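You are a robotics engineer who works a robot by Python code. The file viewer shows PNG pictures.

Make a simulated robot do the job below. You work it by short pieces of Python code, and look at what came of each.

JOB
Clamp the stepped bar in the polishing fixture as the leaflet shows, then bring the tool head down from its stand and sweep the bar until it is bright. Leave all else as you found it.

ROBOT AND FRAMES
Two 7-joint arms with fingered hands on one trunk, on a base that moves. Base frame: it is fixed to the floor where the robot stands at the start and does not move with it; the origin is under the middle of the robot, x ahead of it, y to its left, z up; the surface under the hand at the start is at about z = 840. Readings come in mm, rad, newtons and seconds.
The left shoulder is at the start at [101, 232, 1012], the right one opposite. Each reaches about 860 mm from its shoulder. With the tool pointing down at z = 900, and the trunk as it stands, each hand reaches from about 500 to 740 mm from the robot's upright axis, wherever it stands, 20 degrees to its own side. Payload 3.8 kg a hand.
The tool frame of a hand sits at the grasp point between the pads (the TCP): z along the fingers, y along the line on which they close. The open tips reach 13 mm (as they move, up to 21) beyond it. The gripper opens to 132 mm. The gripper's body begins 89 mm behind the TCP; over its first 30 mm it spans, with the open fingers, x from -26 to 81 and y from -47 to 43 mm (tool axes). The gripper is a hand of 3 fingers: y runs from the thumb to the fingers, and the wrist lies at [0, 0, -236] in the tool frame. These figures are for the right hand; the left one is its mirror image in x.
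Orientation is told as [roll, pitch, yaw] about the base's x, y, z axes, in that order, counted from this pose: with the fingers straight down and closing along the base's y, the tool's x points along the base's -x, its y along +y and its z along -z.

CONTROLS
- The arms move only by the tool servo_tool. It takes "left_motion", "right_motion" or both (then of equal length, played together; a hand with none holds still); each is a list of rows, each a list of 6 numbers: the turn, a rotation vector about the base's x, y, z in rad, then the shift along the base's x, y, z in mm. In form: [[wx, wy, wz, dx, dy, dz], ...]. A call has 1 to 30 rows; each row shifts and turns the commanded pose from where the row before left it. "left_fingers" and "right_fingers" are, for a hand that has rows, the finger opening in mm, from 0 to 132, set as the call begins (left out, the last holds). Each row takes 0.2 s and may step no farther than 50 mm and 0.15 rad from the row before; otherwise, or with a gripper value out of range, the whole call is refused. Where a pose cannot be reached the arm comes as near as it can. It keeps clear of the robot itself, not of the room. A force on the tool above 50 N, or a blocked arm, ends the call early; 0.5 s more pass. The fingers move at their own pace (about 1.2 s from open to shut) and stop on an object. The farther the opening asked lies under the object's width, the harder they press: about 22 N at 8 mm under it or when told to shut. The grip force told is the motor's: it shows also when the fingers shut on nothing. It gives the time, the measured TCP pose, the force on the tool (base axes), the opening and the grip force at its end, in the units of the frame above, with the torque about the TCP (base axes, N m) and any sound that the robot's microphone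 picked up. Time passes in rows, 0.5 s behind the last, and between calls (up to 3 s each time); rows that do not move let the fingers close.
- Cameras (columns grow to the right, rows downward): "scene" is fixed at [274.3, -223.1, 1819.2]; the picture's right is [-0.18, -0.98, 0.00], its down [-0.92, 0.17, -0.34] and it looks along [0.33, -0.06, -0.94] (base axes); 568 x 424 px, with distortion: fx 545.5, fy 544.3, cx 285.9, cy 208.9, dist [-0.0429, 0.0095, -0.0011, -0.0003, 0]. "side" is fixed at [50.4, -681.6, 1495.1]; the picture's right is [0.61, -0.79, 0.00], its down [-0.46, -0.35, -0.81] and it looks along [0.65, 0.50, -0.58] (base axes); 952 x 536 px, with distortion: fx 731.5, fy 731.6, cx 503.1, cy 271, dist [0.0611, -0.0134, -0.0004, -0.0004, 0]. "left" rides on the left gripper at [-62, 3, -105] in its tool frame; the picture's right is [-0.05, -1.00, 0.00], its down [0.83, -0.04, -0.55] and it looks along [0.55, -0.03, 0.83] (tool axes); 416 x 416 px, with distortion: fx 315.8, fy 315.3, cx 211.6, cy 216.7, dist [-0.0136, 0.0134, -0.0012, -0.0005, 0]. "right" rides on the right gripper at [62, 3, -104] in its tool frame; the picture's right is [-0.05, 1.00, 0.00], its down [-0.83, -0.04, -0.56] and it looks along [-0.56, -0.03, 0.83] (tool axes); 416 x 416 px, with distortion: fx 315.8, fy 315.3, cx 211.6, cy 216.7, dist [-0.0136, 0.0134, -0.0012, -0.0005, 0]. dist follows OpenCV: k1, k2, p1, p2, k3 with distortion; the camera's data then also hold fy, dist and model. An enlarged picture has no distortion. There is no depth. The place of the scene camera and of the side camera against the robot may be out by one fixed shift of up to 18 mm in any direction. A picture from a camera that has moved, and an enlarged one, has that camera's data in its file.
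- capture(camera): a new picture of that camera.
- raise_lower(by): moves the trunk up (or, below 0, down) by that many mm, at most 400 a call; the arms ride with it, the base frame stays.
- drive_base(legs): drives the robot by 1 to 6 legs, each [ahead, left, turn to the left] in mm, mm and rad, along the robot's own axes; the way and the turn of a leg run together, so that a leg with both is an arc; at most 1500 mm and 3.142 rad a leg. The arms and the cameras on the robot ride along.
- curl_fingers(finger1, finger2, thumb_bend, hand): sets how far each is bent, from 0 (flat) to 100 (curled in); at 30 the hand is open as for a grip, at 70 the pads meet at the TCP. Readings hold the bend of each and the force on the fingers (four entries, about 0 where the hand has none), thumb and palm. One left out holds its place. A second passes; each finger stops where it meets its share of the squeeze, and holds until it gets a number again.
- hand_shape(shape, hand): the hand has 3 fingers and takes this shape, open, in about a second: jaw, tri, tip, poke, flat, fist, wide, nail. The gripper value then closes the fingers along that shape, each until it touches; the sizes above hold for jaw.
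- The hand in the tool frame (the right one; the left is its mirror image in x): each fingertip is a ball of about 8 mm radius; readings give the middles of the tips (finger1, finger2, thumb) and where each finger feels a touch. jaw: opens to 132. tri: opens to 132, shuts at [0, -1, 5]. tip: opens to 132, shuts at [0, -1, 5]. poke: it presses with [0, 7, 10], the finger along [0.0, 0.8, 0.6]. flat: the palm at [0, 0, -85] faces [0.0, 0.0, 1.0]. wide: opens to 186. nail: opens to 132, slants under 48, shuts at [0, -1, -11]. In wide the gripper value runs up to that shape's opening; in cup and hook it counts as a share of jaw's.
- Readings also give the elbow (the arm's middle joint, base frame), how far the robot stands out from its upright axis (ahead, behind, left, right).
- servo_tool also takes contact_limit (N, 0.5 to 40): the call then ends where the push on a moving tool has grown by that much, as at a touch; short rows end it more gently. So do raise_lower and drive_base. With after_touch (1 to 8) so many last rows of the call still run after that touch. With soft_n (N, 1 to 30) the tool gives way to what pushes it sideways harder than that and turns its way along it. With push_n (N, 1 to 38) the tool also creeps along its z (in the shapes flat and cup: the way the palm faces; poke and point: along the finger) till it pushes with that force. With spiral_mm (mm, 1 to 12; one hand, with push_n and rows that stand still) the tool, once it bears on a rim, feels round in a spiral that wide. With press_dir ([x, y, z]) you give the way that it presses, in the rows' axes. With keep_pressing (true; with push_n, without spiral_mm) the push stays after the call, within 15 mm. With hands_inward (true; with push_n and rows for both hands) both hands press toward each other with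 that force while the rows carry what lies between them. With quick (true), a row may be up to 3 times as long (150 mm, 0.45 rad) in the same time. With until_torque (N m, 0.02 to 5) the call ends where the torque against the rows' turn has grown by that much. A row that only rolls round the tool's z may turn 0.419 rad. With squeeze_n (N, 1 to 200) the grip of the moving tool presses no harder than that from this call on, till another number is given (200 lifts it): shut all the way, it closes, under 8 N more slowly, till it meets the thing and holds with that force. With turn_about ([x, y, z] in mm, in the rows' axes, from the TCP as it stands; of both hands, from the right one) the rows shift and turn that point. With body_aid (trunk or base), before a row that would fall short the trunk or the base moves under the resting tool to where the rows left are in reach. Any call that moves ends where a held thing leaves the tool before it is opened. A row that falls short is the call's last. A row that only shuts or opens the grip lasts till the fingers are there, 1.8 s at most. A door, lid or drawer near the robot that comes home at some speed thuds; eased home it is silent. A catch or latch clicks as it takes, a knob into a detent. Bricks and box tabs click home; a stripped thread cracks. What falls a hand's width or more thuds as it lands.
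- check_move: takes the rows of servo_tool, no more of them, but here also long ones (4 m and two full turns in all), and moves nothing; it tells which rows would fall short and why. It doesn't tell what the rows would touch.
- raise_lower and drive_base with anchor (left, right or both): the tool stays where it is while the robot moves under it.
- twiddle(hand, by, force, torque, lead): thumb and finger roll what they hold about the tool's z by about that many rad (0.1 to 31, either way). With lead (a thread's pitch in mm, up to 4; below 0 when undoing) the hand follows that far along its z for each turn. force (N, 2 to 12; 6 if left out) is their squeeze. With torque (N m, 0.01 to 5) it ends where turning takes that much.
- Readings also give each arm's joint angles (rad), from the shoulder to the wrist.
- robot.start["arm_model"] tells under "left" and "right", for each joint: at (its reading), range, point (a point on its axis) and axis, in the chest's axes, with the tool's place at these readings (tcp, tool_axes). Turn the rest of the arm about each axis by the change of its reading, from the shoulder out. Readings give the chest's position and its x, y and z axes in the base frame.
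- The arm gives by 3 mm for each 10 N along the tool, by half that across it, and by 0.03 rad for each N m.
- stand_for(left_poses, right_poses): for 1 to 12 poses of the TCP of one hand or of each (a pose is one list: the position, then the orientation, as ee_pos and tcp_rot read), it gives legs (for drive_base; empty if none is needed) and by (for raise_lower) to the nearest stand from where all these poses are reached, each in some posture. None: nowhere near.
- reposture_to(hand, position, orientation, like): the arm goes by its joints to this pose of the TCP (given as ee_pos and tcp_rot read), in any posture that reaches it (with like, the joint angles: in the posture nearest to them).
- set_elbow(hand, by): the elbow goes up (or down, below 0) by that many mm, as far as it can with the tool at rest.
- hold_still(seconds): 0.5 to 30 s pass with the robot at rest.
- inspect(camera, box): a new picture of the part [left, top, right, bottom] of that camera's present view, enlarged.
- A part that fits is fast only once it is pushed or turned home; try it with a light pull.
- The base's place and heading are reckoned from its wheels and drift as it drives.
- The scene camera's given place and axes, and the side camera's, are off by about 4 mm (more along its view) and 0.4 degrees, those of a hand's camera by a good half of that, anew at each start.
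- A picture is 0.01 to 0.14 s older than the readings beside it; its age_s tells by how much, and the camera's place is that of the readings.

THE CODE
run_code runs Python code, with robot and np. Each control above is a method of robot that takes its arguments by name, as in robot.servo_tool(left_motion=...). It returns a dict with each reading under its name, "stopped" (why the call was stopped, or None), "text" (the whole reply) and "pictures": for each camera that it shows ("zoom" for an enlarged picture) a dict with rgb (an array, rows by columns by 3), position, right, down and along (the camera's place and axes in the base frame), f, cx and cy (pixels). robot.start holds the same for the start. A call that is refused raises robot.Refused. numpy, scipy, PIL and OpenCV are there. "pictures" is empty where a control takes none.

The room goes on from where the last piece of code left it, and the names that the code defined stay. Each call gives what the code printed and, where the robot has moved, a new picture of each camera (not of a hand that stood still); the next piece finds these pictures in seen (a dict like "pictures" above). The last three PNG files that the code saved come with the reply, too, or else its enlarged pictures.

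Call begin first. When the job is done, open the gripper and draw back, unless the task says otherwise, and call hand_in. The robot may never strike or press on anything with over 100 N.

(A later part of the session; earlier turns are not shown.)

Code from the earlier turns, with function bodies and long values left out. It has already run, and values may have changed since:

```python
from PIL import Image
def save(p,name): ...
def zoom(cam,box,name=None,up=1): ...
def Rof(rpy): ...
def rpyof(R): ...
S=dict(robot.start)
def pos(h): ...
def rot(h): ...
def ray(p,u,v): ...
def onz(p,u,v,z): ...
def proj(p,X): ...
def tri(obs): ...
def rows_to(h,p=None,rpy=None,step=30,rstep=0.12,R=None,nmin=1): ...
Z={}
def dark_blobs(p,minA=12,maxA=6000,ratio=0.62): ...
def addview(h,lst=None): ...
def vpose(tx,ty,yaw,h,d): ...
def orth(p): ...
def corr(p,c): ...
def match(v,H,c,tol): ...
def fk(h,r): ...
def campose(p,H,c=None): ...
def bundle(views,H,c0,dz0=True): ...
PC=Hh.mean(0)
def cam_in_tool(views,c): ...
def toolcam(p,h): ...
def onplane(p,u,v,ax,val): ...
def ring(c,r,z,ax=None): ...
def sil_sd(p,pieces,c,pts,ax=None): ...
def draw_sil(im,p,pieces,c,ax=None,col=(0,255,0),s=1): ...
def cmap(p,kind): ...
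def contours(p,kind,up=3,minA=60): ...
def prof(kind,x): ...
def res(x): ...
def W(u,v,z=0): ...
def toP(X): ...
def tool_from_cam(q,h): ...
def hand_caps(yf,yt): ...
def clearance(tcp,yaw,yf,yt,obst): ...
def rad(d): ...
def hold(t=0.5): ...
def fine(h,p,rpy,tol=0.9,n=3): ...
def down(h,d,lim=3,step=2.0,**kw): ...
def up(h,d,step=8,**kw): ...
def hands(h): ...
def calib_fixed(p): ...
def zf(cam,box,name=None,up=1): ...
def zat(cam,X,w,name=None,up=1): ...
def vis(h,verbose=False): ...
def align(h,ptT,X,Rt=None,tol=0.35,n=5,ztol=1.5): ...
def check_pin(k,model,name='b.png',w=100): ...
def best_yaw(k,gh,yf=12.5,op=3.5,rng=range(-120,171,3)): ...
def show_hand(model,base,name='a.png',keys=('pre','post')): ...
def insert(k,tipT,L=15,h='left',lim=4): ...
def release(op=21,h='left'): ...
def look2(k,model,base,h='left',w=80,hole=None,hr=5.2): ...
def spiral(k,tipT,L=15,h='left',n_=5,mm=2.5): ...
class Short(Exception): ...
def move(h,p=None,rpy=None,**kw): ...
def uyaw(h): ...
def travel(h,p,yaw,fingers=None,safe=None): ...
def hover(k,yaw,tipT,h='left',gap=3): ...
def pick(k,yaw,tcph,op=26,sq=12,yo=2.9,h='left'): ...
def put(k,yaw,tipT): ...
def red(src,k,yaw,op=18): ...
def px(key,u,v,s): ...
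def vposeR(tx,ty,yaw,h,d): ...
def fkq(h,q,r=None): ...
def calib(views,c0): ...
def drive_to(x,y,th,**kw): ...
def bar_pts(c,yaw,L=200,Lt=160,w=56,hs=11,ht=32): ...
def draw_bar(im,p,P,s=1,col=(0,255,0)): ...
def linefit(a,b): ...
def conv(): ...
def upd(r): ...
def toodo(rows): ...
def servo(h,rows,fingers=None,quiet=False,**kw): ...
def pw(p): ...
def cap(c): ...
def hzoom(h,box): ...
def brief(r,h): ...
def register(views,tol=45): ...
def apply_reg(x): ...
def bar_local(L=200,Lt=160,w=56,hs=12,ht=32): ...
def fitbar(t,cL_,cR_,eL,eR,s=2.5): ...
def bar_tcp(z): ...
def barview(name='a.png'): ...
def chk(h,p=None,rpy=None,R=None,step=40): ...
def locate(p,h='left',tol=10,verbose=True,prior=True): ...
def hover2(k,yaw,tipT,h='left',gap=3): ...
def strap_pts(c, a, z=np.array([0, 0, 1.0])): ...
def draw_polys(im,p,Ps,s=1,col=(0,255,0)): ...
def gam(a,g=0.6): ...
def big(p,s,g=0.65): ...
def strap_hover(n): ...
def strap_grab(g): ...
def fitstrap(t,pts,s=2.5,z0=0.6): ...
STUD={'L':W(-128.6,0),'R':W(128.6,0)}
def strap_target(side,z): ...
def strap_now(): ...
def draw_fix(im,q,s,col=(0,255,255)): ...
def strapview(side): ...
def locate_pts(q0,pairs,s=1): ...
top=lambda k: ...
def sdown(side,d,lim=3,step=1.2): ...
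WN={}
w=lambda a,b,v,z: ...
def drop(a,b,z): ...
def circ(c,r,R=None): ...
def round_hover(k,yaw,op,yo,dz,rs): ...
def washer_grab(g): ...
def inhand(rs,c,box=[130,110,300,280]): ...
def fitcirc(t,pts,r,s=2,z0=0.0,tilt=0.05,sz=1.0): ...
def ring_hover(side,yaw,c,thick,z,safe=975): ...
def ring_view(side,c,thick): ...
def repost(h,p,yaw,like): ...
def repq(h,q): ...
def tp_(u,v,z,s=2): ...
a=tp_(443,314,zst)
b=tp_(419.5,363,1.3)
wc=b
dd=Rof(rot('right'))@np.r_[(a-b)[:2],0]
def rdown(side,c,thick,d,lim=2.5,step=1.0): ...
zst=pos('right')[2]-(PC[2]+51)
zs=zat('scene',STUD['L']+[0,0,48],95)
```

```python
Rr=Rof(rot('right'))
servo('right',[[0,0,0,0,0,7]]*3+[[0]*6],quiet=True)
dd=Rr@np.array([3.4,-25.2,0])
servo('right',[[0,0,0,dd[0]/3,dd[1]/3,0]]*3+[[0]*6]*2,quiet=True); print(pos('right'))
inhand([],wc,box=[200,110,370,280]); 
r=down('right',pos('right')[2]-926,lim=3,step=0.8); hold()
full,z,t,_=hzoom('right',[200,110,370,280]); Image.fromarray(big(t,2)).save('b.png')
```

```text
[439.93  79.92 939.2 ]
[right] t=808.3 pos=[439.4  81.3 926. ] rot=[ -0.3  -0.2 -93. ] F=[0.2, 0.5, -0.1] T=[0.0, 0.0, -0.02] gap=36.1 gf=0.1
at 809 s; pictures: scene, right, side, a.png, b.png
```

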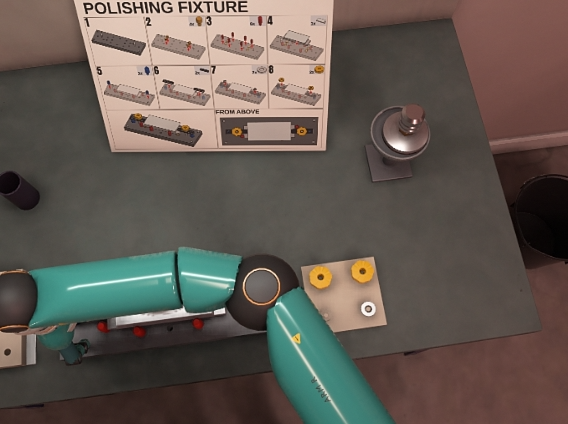

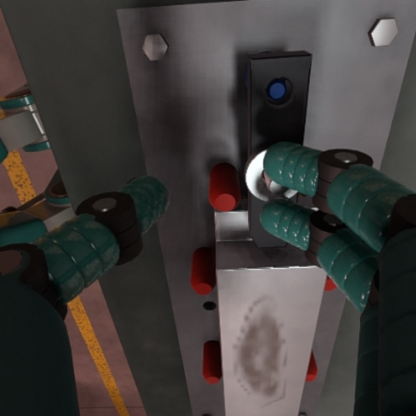

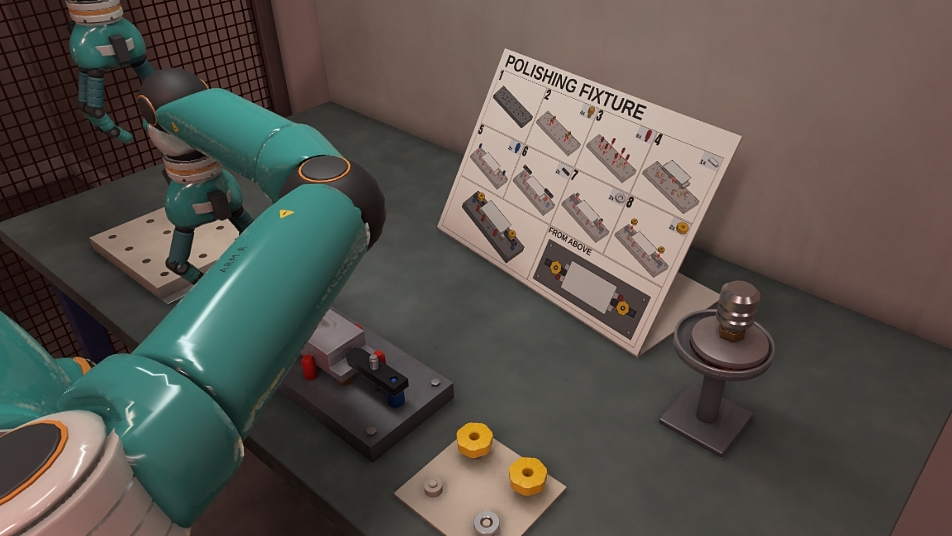

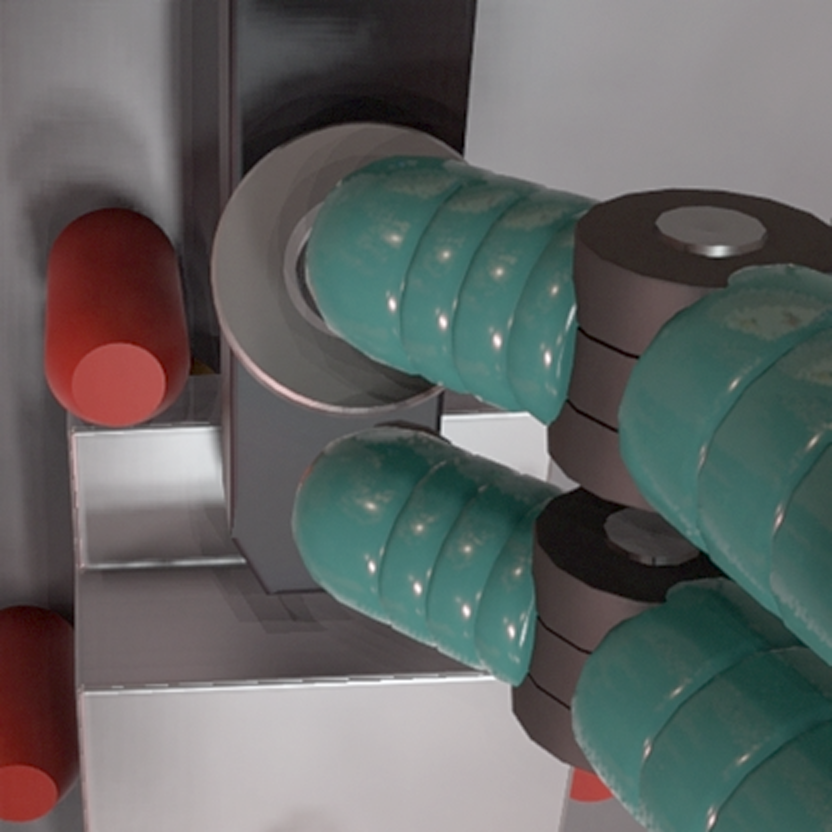

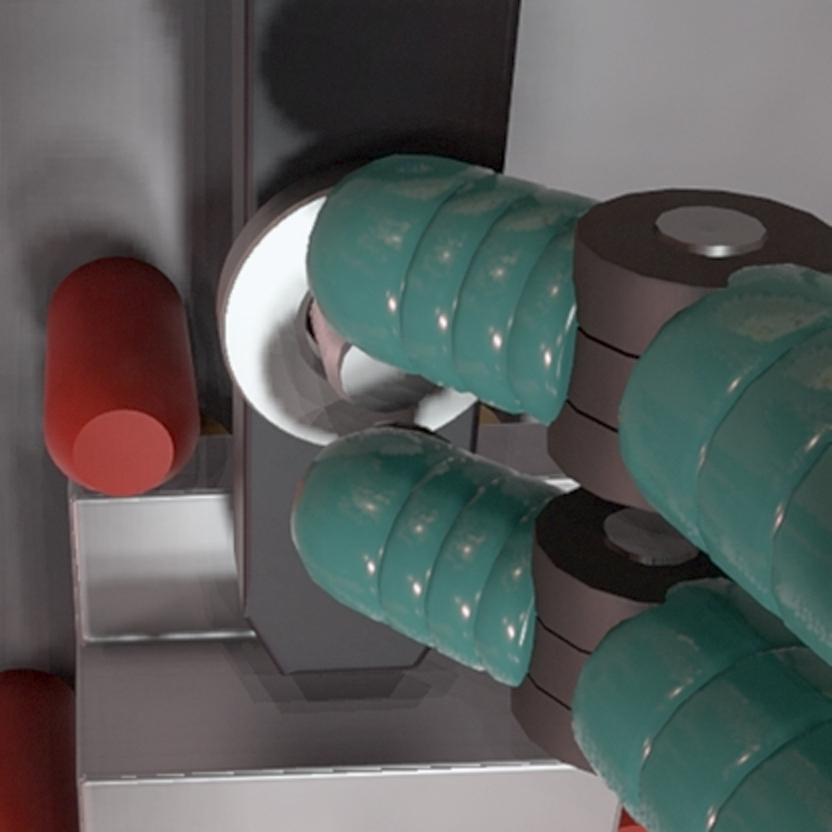

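```python
up('right',50,step=10,quiet=True)
move('right',[450,-200,990],[0,0,rad(200)])
g=round_hover('W2',rad(150),36,1.9,0.0,[13,6.4])
zs=zat('side',STUD['L']+[0,0,35],100); Image.fromarray(big(zs,1,0.8)).save('b.png')
h='right'; e=g-pos(h)
servo(h,[[0,0,0,e[0]*.35,e[1]*.35,-8]]*2+[[0]*6],quiet=True)
down(h,pos(h)[2]-g[2]-0.3,lim=2.5,step=1.0,quiet=True); hold(); print(pos(h)-g,S['right_joint angles'])
inhand([13,6.8],[0,1.9,0.5])
```

```text
[ 0.63 -0.76 23.27]
[0.52 0.64 0.87] [1.485, 1.639, -1.253, 2.327, -1.581, 1.316, 0.026]
at 822 s; pictures: scene, right, side, b.png, a.png
```

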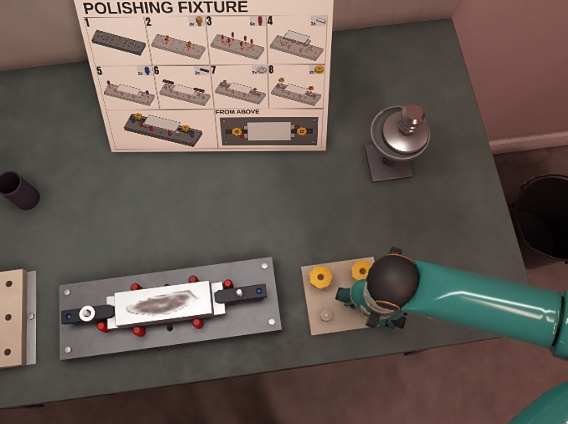

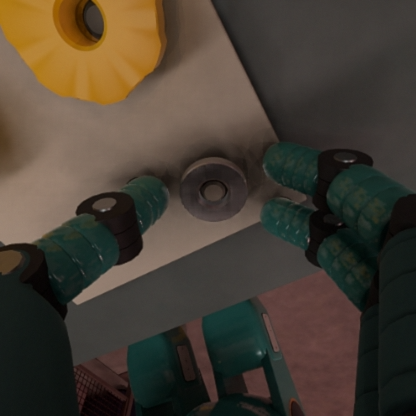

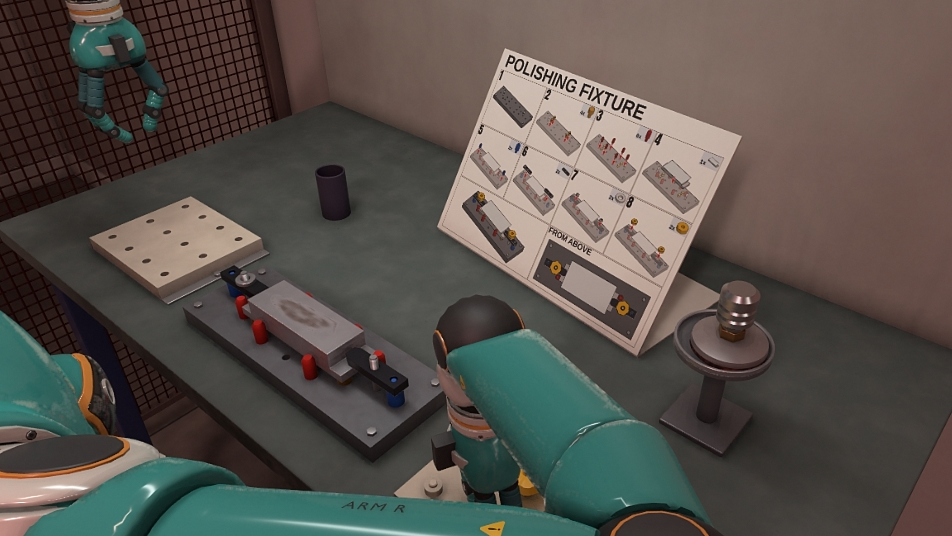

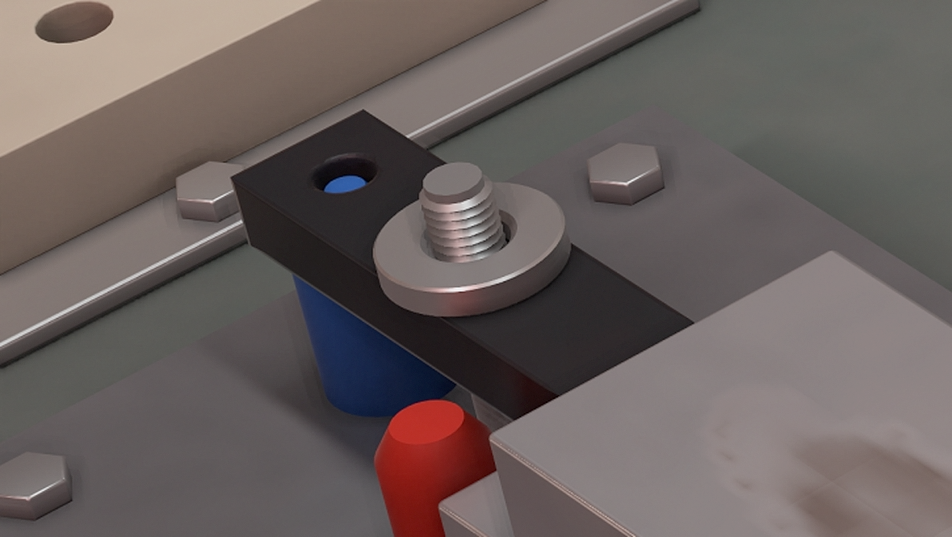

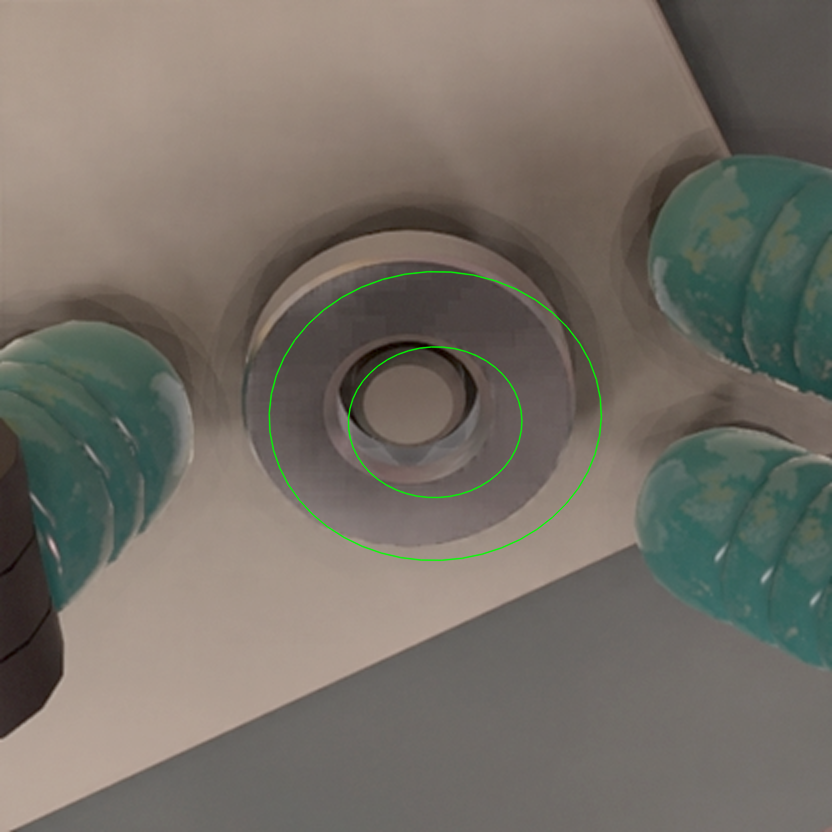

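```python
dd=Rof(rot('right'))@np.array([1.0,-2.0,0])
servo(h,[[0,0,0,dd[0],dd[1],0],[0]*6,[0]*6],quiet=True)
servo(h,[[0]*6],fingers=0,squeeze_n=10,quiet=True); servo(h,[[0]*6]*5)
servo(h,[[0,0,0,0,0,2]]*4+[[0,0,0,0,0,6]]*6+[[0]*6]*2)
wc=np.array([0.5,1.5,0.8])
ring_hover('R',rad(87),wc,5,56)
full,z,t,_=hzoom('right',[130,110,300,280]); Z['t']=t
im=big(t,2); draw_polys(im,t,[circ(wc,13)],2); Image.fromarray(im).save('b.png')
```

```text
[right] t=825.5 pos=[ 392.6 -388.9  862.1] rot=[  0.1   0.2 150. ] F=[0.4, -0.4, -0.1] T=[0.02, -0.02, -0.02] gap=16.4 gf=10.5 | right_mean force: [0.06, 0.09, 0.23] / right_touch: [[8.2, 10.5, 5.3], [-8.3, 11.7, 4.8], [-0.2, -10.1, 4.2]]
[right] t=828.0 pos=[ 392.9 -388.8  906.4] rot=[  0.1   0.2 150. ] F=[-0.2, 0.4, -0.7] T=[-0.01, 0.01, 0.04] gap=16.4 gf=10.0 | right_mean force: [-0.28, -0.34, 0.15] / right_touch: [[7.4, 10.9, 4.9], [-8.2, 12.4, 5.1], [-0.6, -9.6, 4.0]]
bottom at [-0.44 -0.44 55.86]
at 835 s; pictures: scene, right, side, a.png, b.png
```

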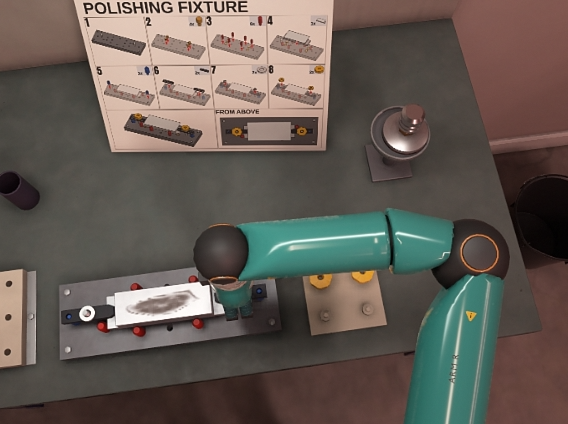

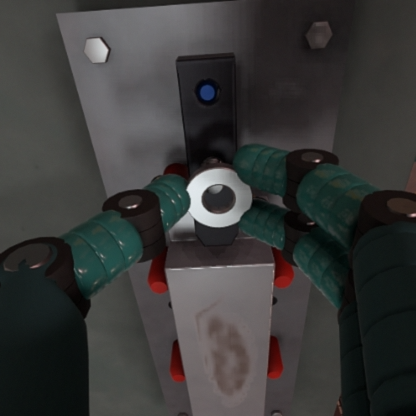

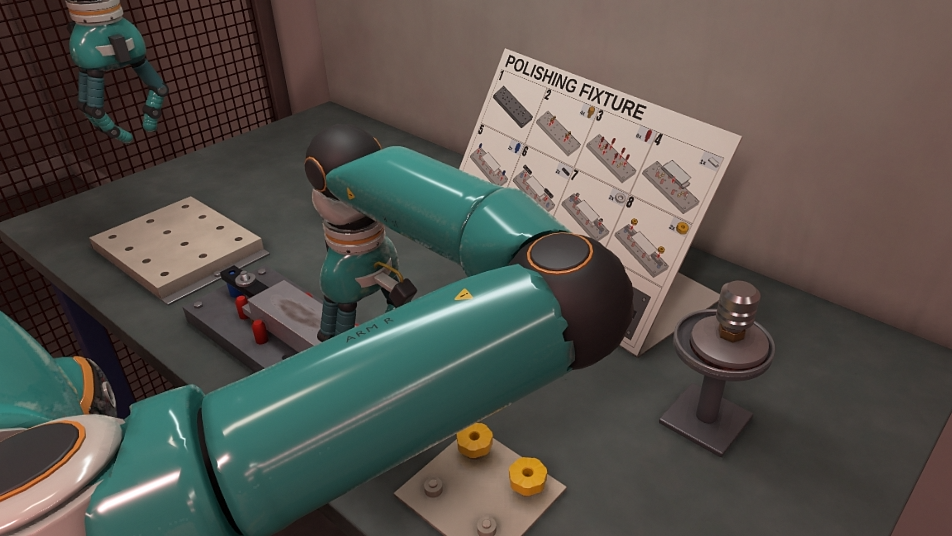

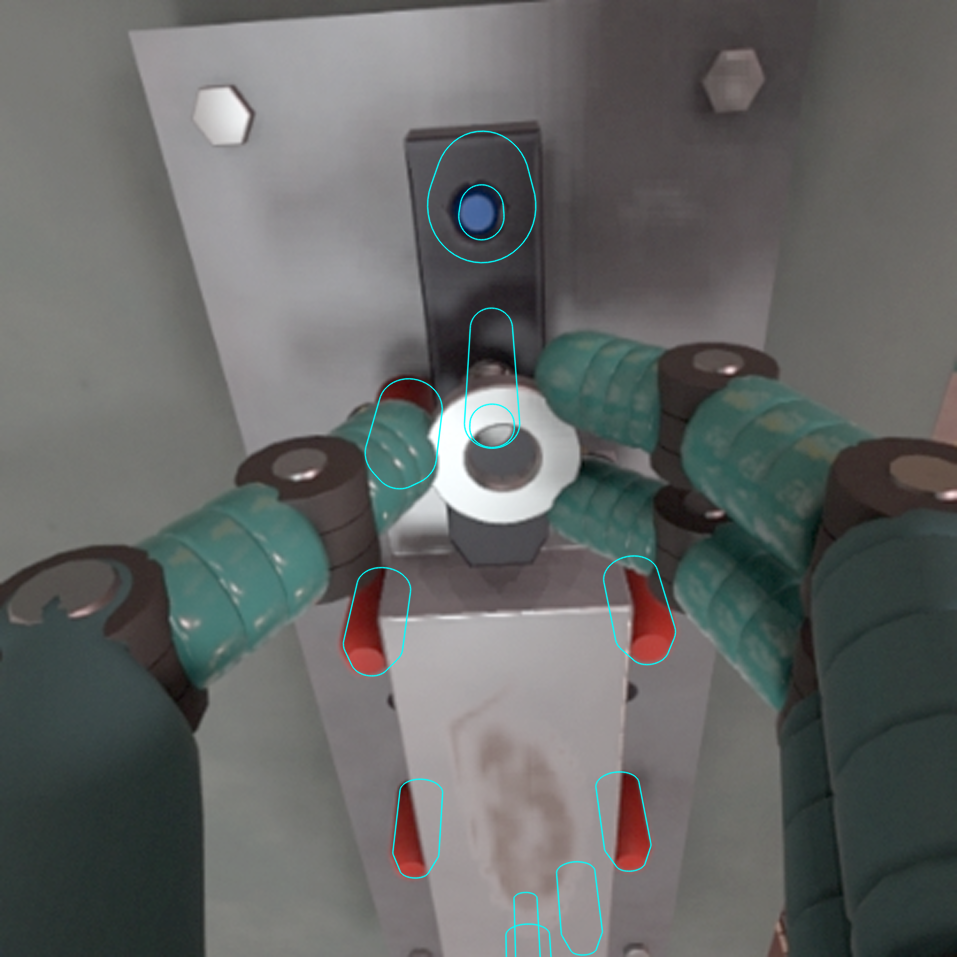

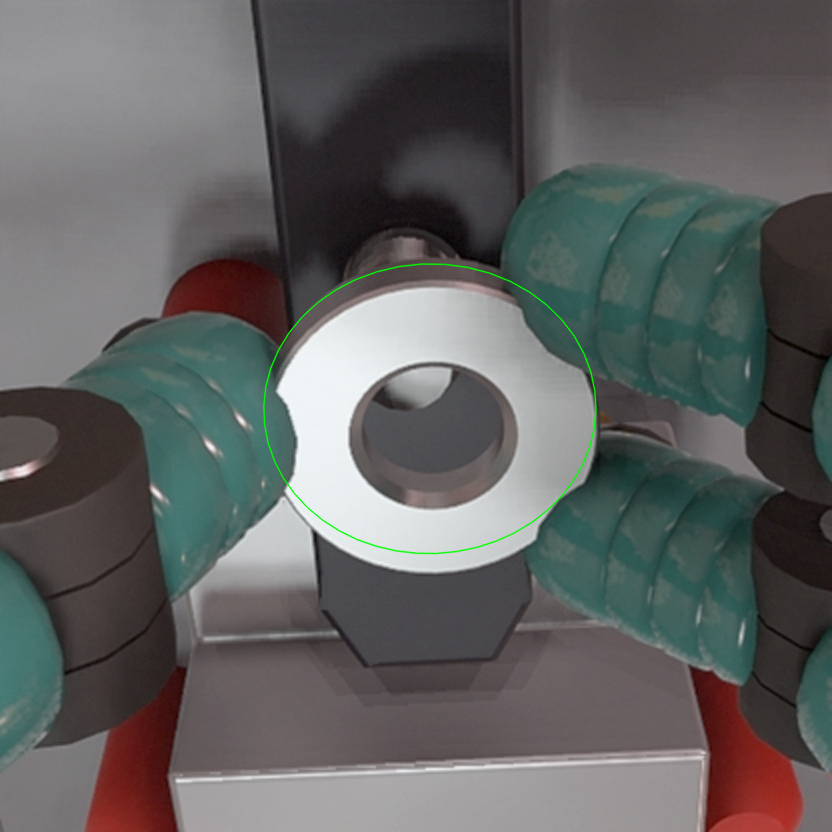

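```python
zst=pos('right')[2]-(PC[2]+51)
a=tp_(405,365,zst); b=tp_(433,435,1.0); print(a,b); wc=b
dd=Rof(rot('right'))@np.r_[(a-b)[:2],0]; print(dd)
servo('right',[[0,0,0,dd[0],dd[1],-1],[0,0,0,0,0,-2],[0]*6,[0]*6],quiet=True)
zst=pos('right')[2]-(PC[2]+51); print(zst)
full,z,t,_=hzoom('right',[130,110,300,280]); Z['t']=t
im=big(t,2); draw_polys(im,t,[circ(wc,6.7),circ(np.r_[wc[:2],zst],4)],2); Image.fromarray(im).save('b.png')
```

```text
[-0.01 -0.45 10.65] [-1.27  1.72  1.  ]
[ 2.1  -1.38 -0.01]
6.7497792139196235
at 836 s; pictures: scene, right, side, b.png
```

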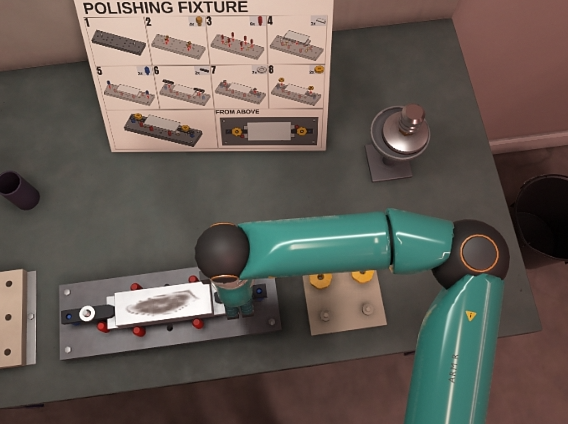

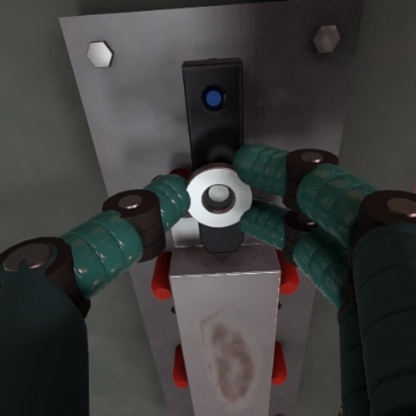

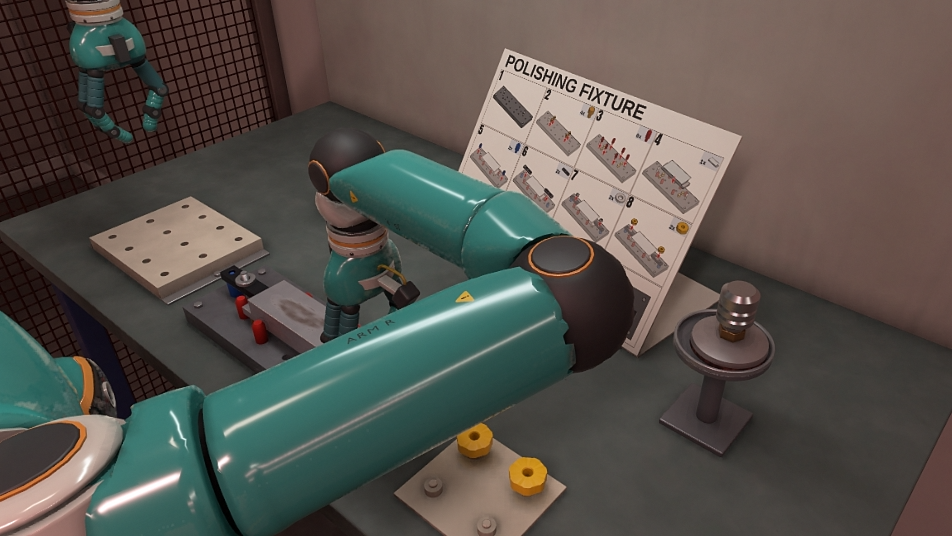

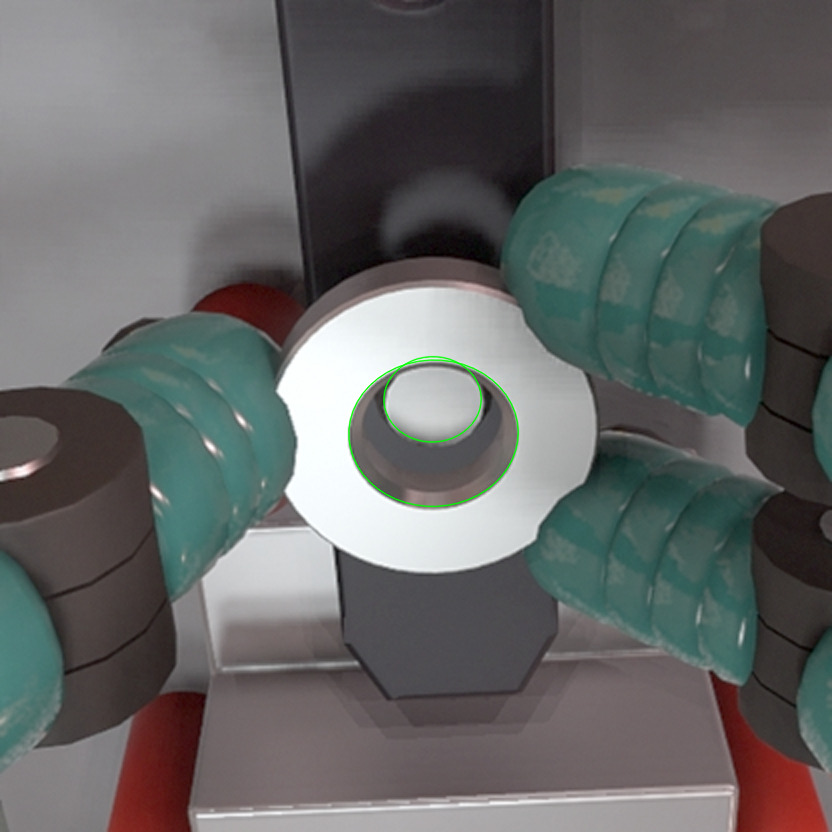

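```python
r,z=rdown('R',wc,5,15,lim=2.5,step=0.8)
inhand([13],wc)
if z[2]<43:
    servo('right',[[0]*6]*3,fingers=34,quiet=True); hold(0.7)
    full,z,t,_=hzoom('right',[130,110,300,280]); Image.fromarray(big(t,2)).save('b.png')
```

```text
[right] t=839.8 pos=[ 453.5 -176.1  914.2] rot=[ 0.2 -0.1 86.8] F=[-0.4, 0.0, 0.3] T=[-0.04, 0.05, 0.02] gap=15.2 gf=9.7 | right_touch: [[9.9, 11.0, 5.4], [-8.1, 10.7, 5.4], [0.2, -11.1, 4.6]] / stopped in row 17 (right hand): the force on the tool changed by as much as was asked; the commanded pose now lies on the row's line, as far along as the tool got
bottom at [-1.36  0.2  41.56]
at 842 s; pictures: scene, right, side, a.png, b.png
```

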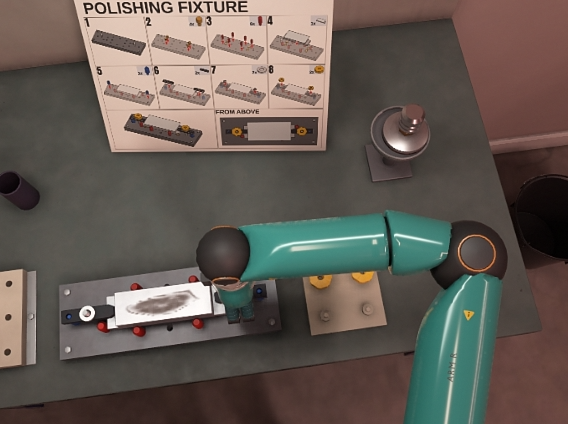

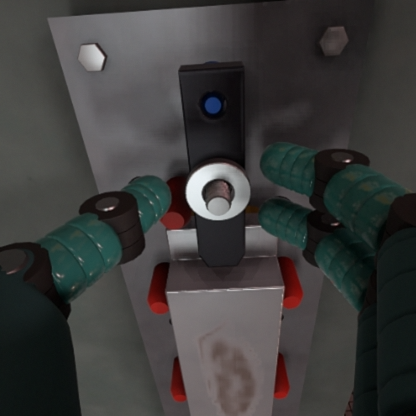

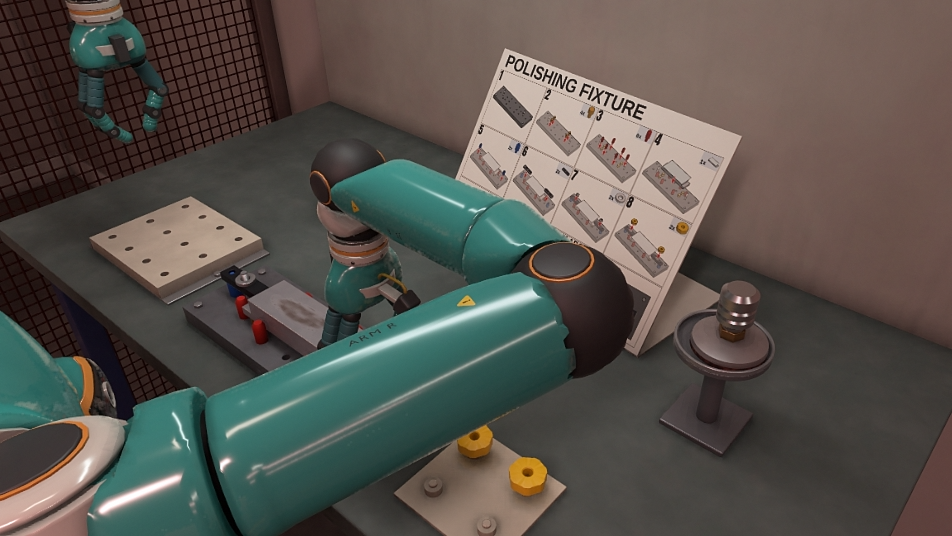

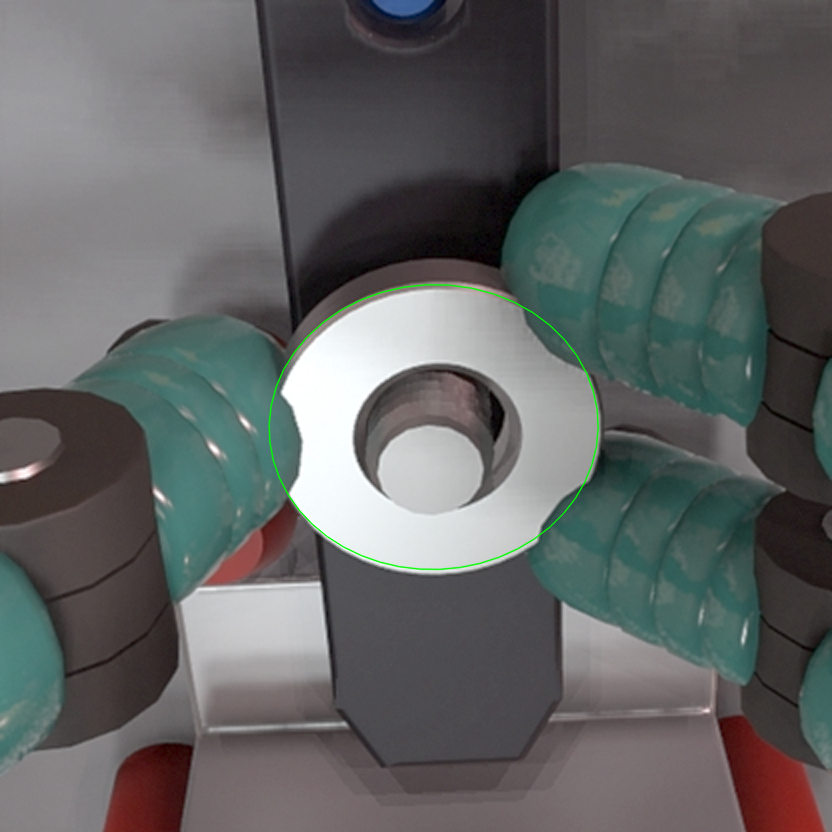

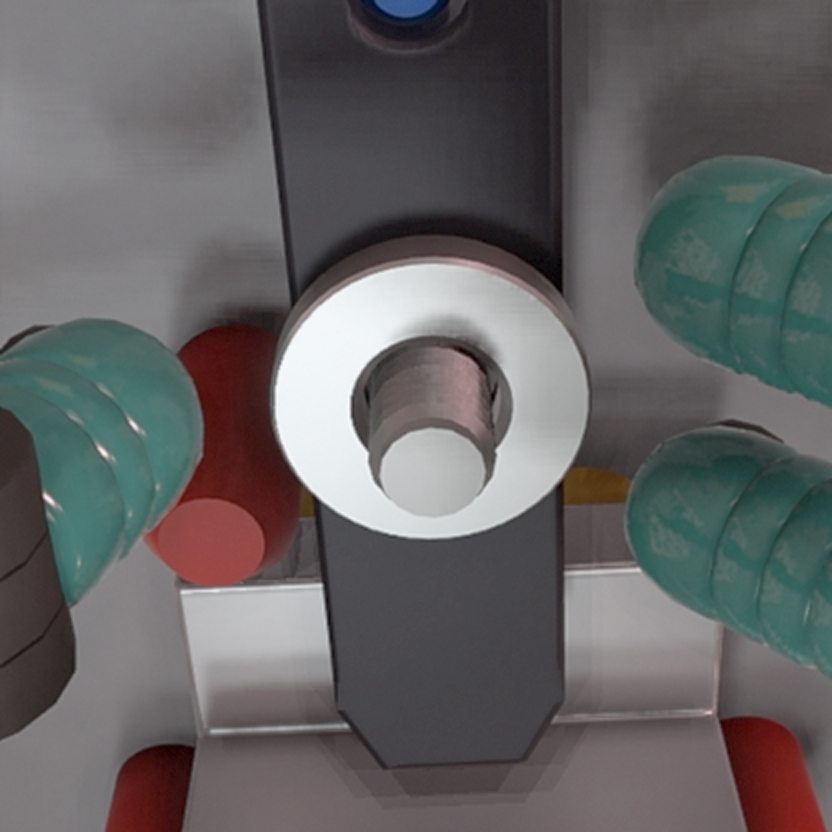

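```python
up('right',50,step=10,quiet=True)
WN['N1'][2]=WN['N2'][2]=875.4
def nut_approach(k,yaw):
    h='right'; g=round_hover(k,yaw,54,1.4,-2.2,[20,6.4]); e=g-pos(h)
    servo(h,[[0,0,0,e[0]*.35,e[1]*.35,-5]]*2+[[0]*6],quiet=True)
    down(h,pos(h)[2]-g[2],lim=2.5,step=1.5,quiet=True); hold(); print(pos(h)-g,S['right_joint angles'])
    inhand([20,6.4],[0,1.4,-2.2],box=[120,100,320,300])
nut_approach('N1',rad(267))
```

```text
[ 1.97  0.68 21.4 ]
[-1.12  0.35  0.6 ] [1.532, 1.311, -1.112, 2.101, -1.581, 1.524, -1.93]
at 857 s; pictures: scene, right, side, a.png
```

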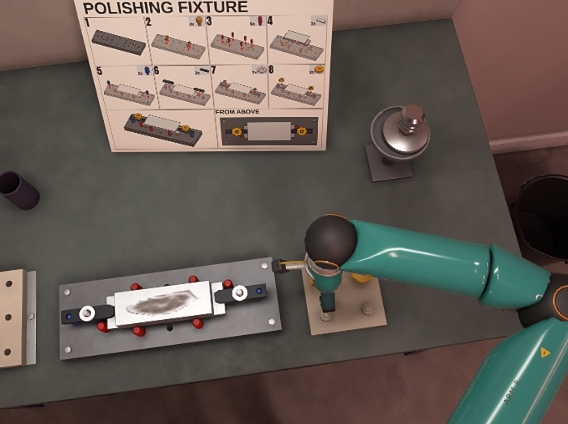

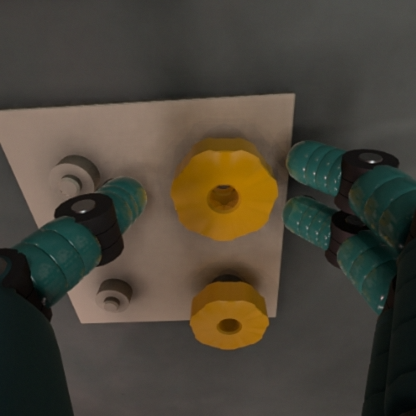

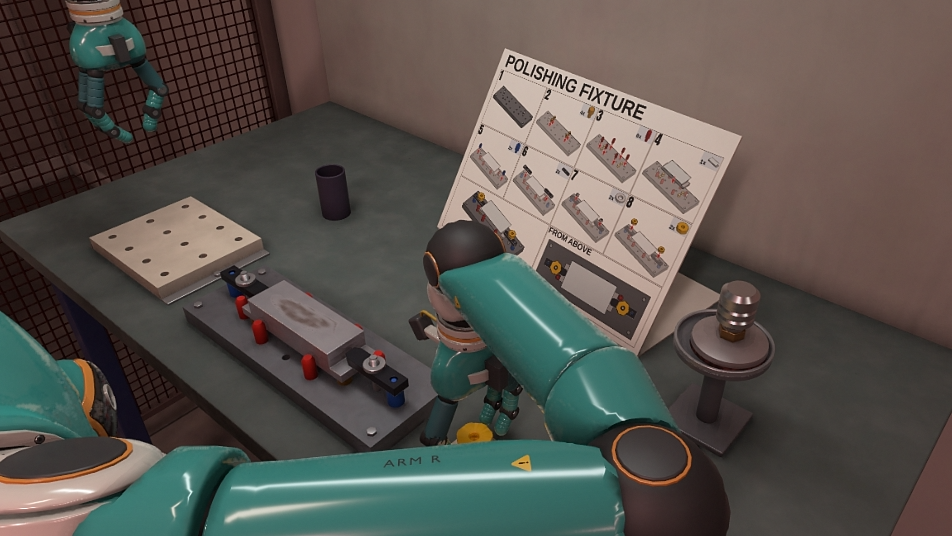

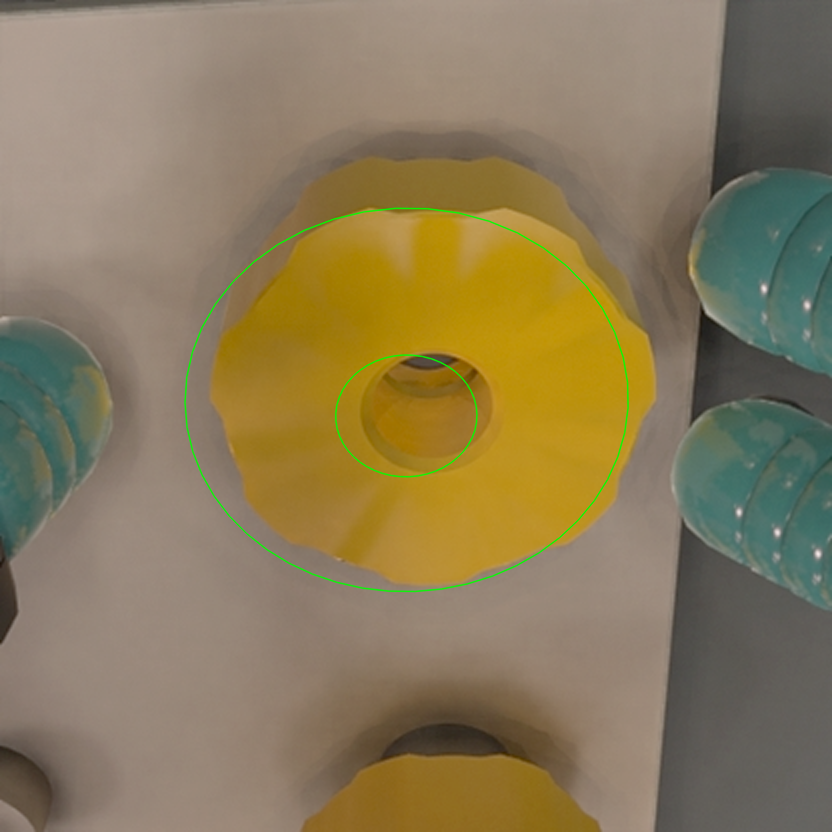

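```python
def nut_grab(off):
    h='right'; dd=Rof(rot(h))@np.r_[off,0]
    servo(h,[[0,0,0,dd[0],dd[1],0],[0]*6,[0]*6],quiet=True)
    servo(h,[[0]*6],fingers=0,squeeze_n=14,quiet=True); servo(h,[[0]*6]*5)
    servo(h,[[0,0,0,0,0,2]]*4+[[0,0,0,0,0,6]]*6+[[0]*6]*2)
    inhand([20,6.4],[0,1.4,-1.8],box=[120,100,320,300])
nut_grab([0.5,2.2])
```

```text
[right] t=860.4 pos=[ 459.9 -318.7  873.9] rot=[  0.   -0.2 -92.9] F=[0.9, 1.2, 0.0] T=[-0.04, -0.02, -0.02] gap=32.0 gf=9.5 | right_mean force: [-0.09, 0.12, -0.16] / right_touch: [[7.8, 18.8, 5.0], [-8.3, 19.1, 4.3], [-0.2, -18.1, 4.1]]
[right] t=862.9 pos=[ 458.4 -318.4  917.8] rot=[  0.   -0.2 -92.9] F=[0.8, 0.4, -0.6] T=[0.02, 0.0, -0.01] gap=32.0 gf=9.4 | right_mean force: [-0.37, -0.27, -0.19] / right_touch: [[8.1, 19.1, 4.8], [-7.8, 19.2, 5.2], [-0.9, -17.2, 3.7]]
at 863 s; pictures: scene, right, side, a.png
```

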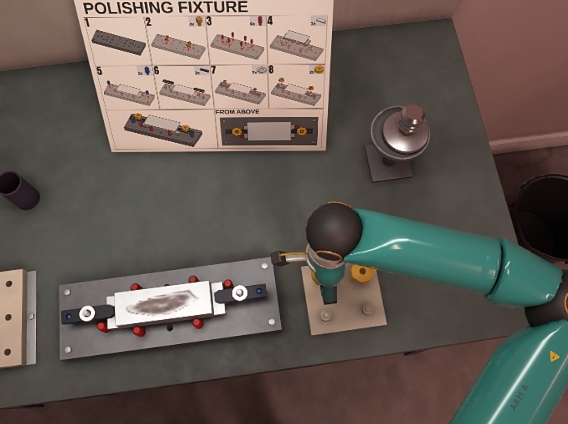

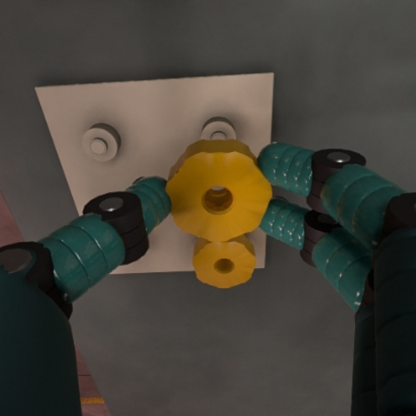

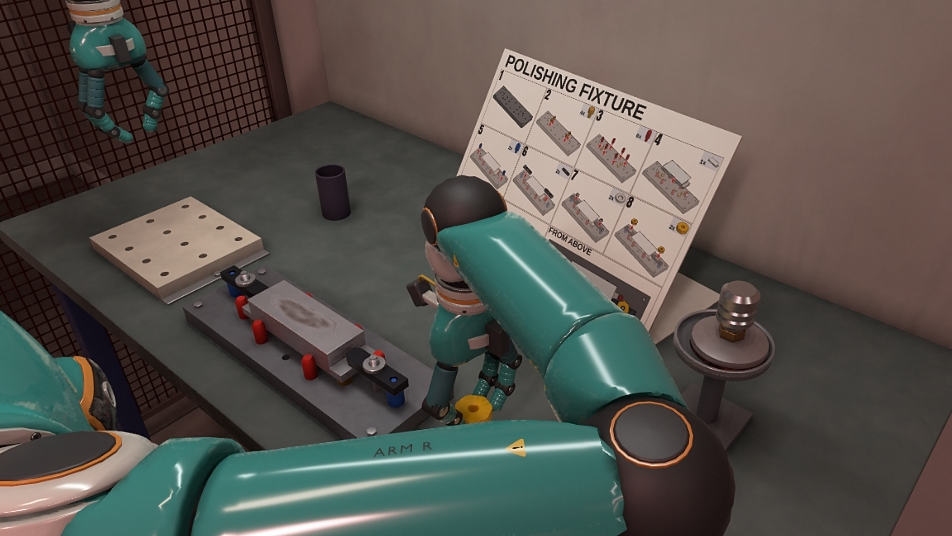

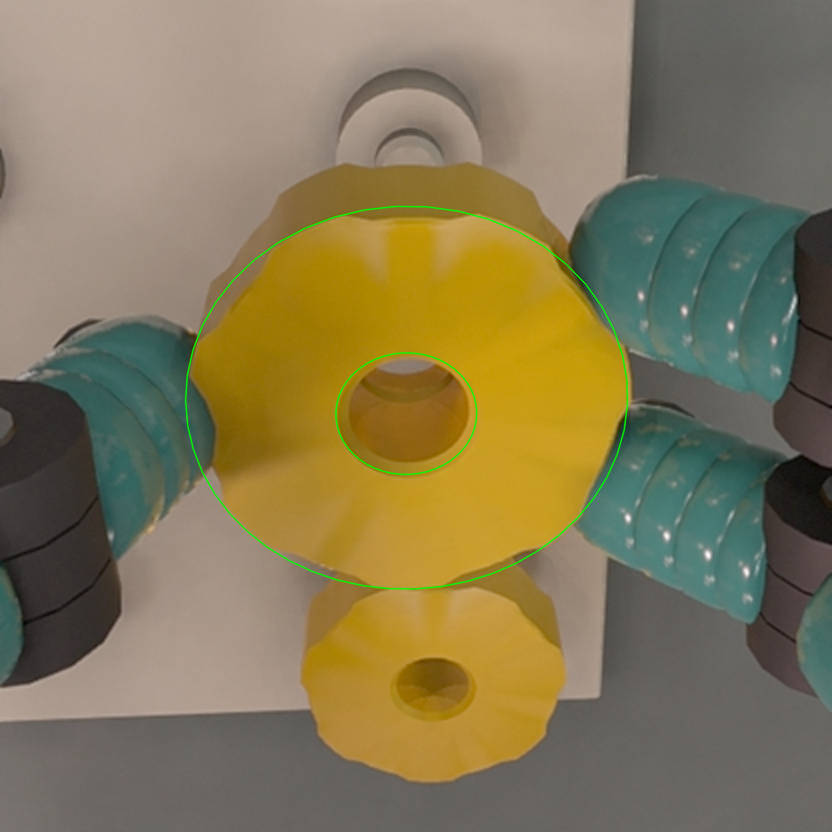

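```python
nc=np.array([-0.15,1.6,-1.8])
zs=zat('side',pos('right')-[0,0,5],110); Image.fromarray(big(zs,1,0.8)).save('b.png')
ring_hover('L',rad(300),nc,20,57,safe=985); print(S['right_joint angles'])
```

```text
bottom at [-0.91  0.36 55.25]
[2.063, 0.155, -1.223, 1.159, -1.539, 1.644, -2.213]
at 871 s; pictures: scene, right, side, b.png, a.png
```

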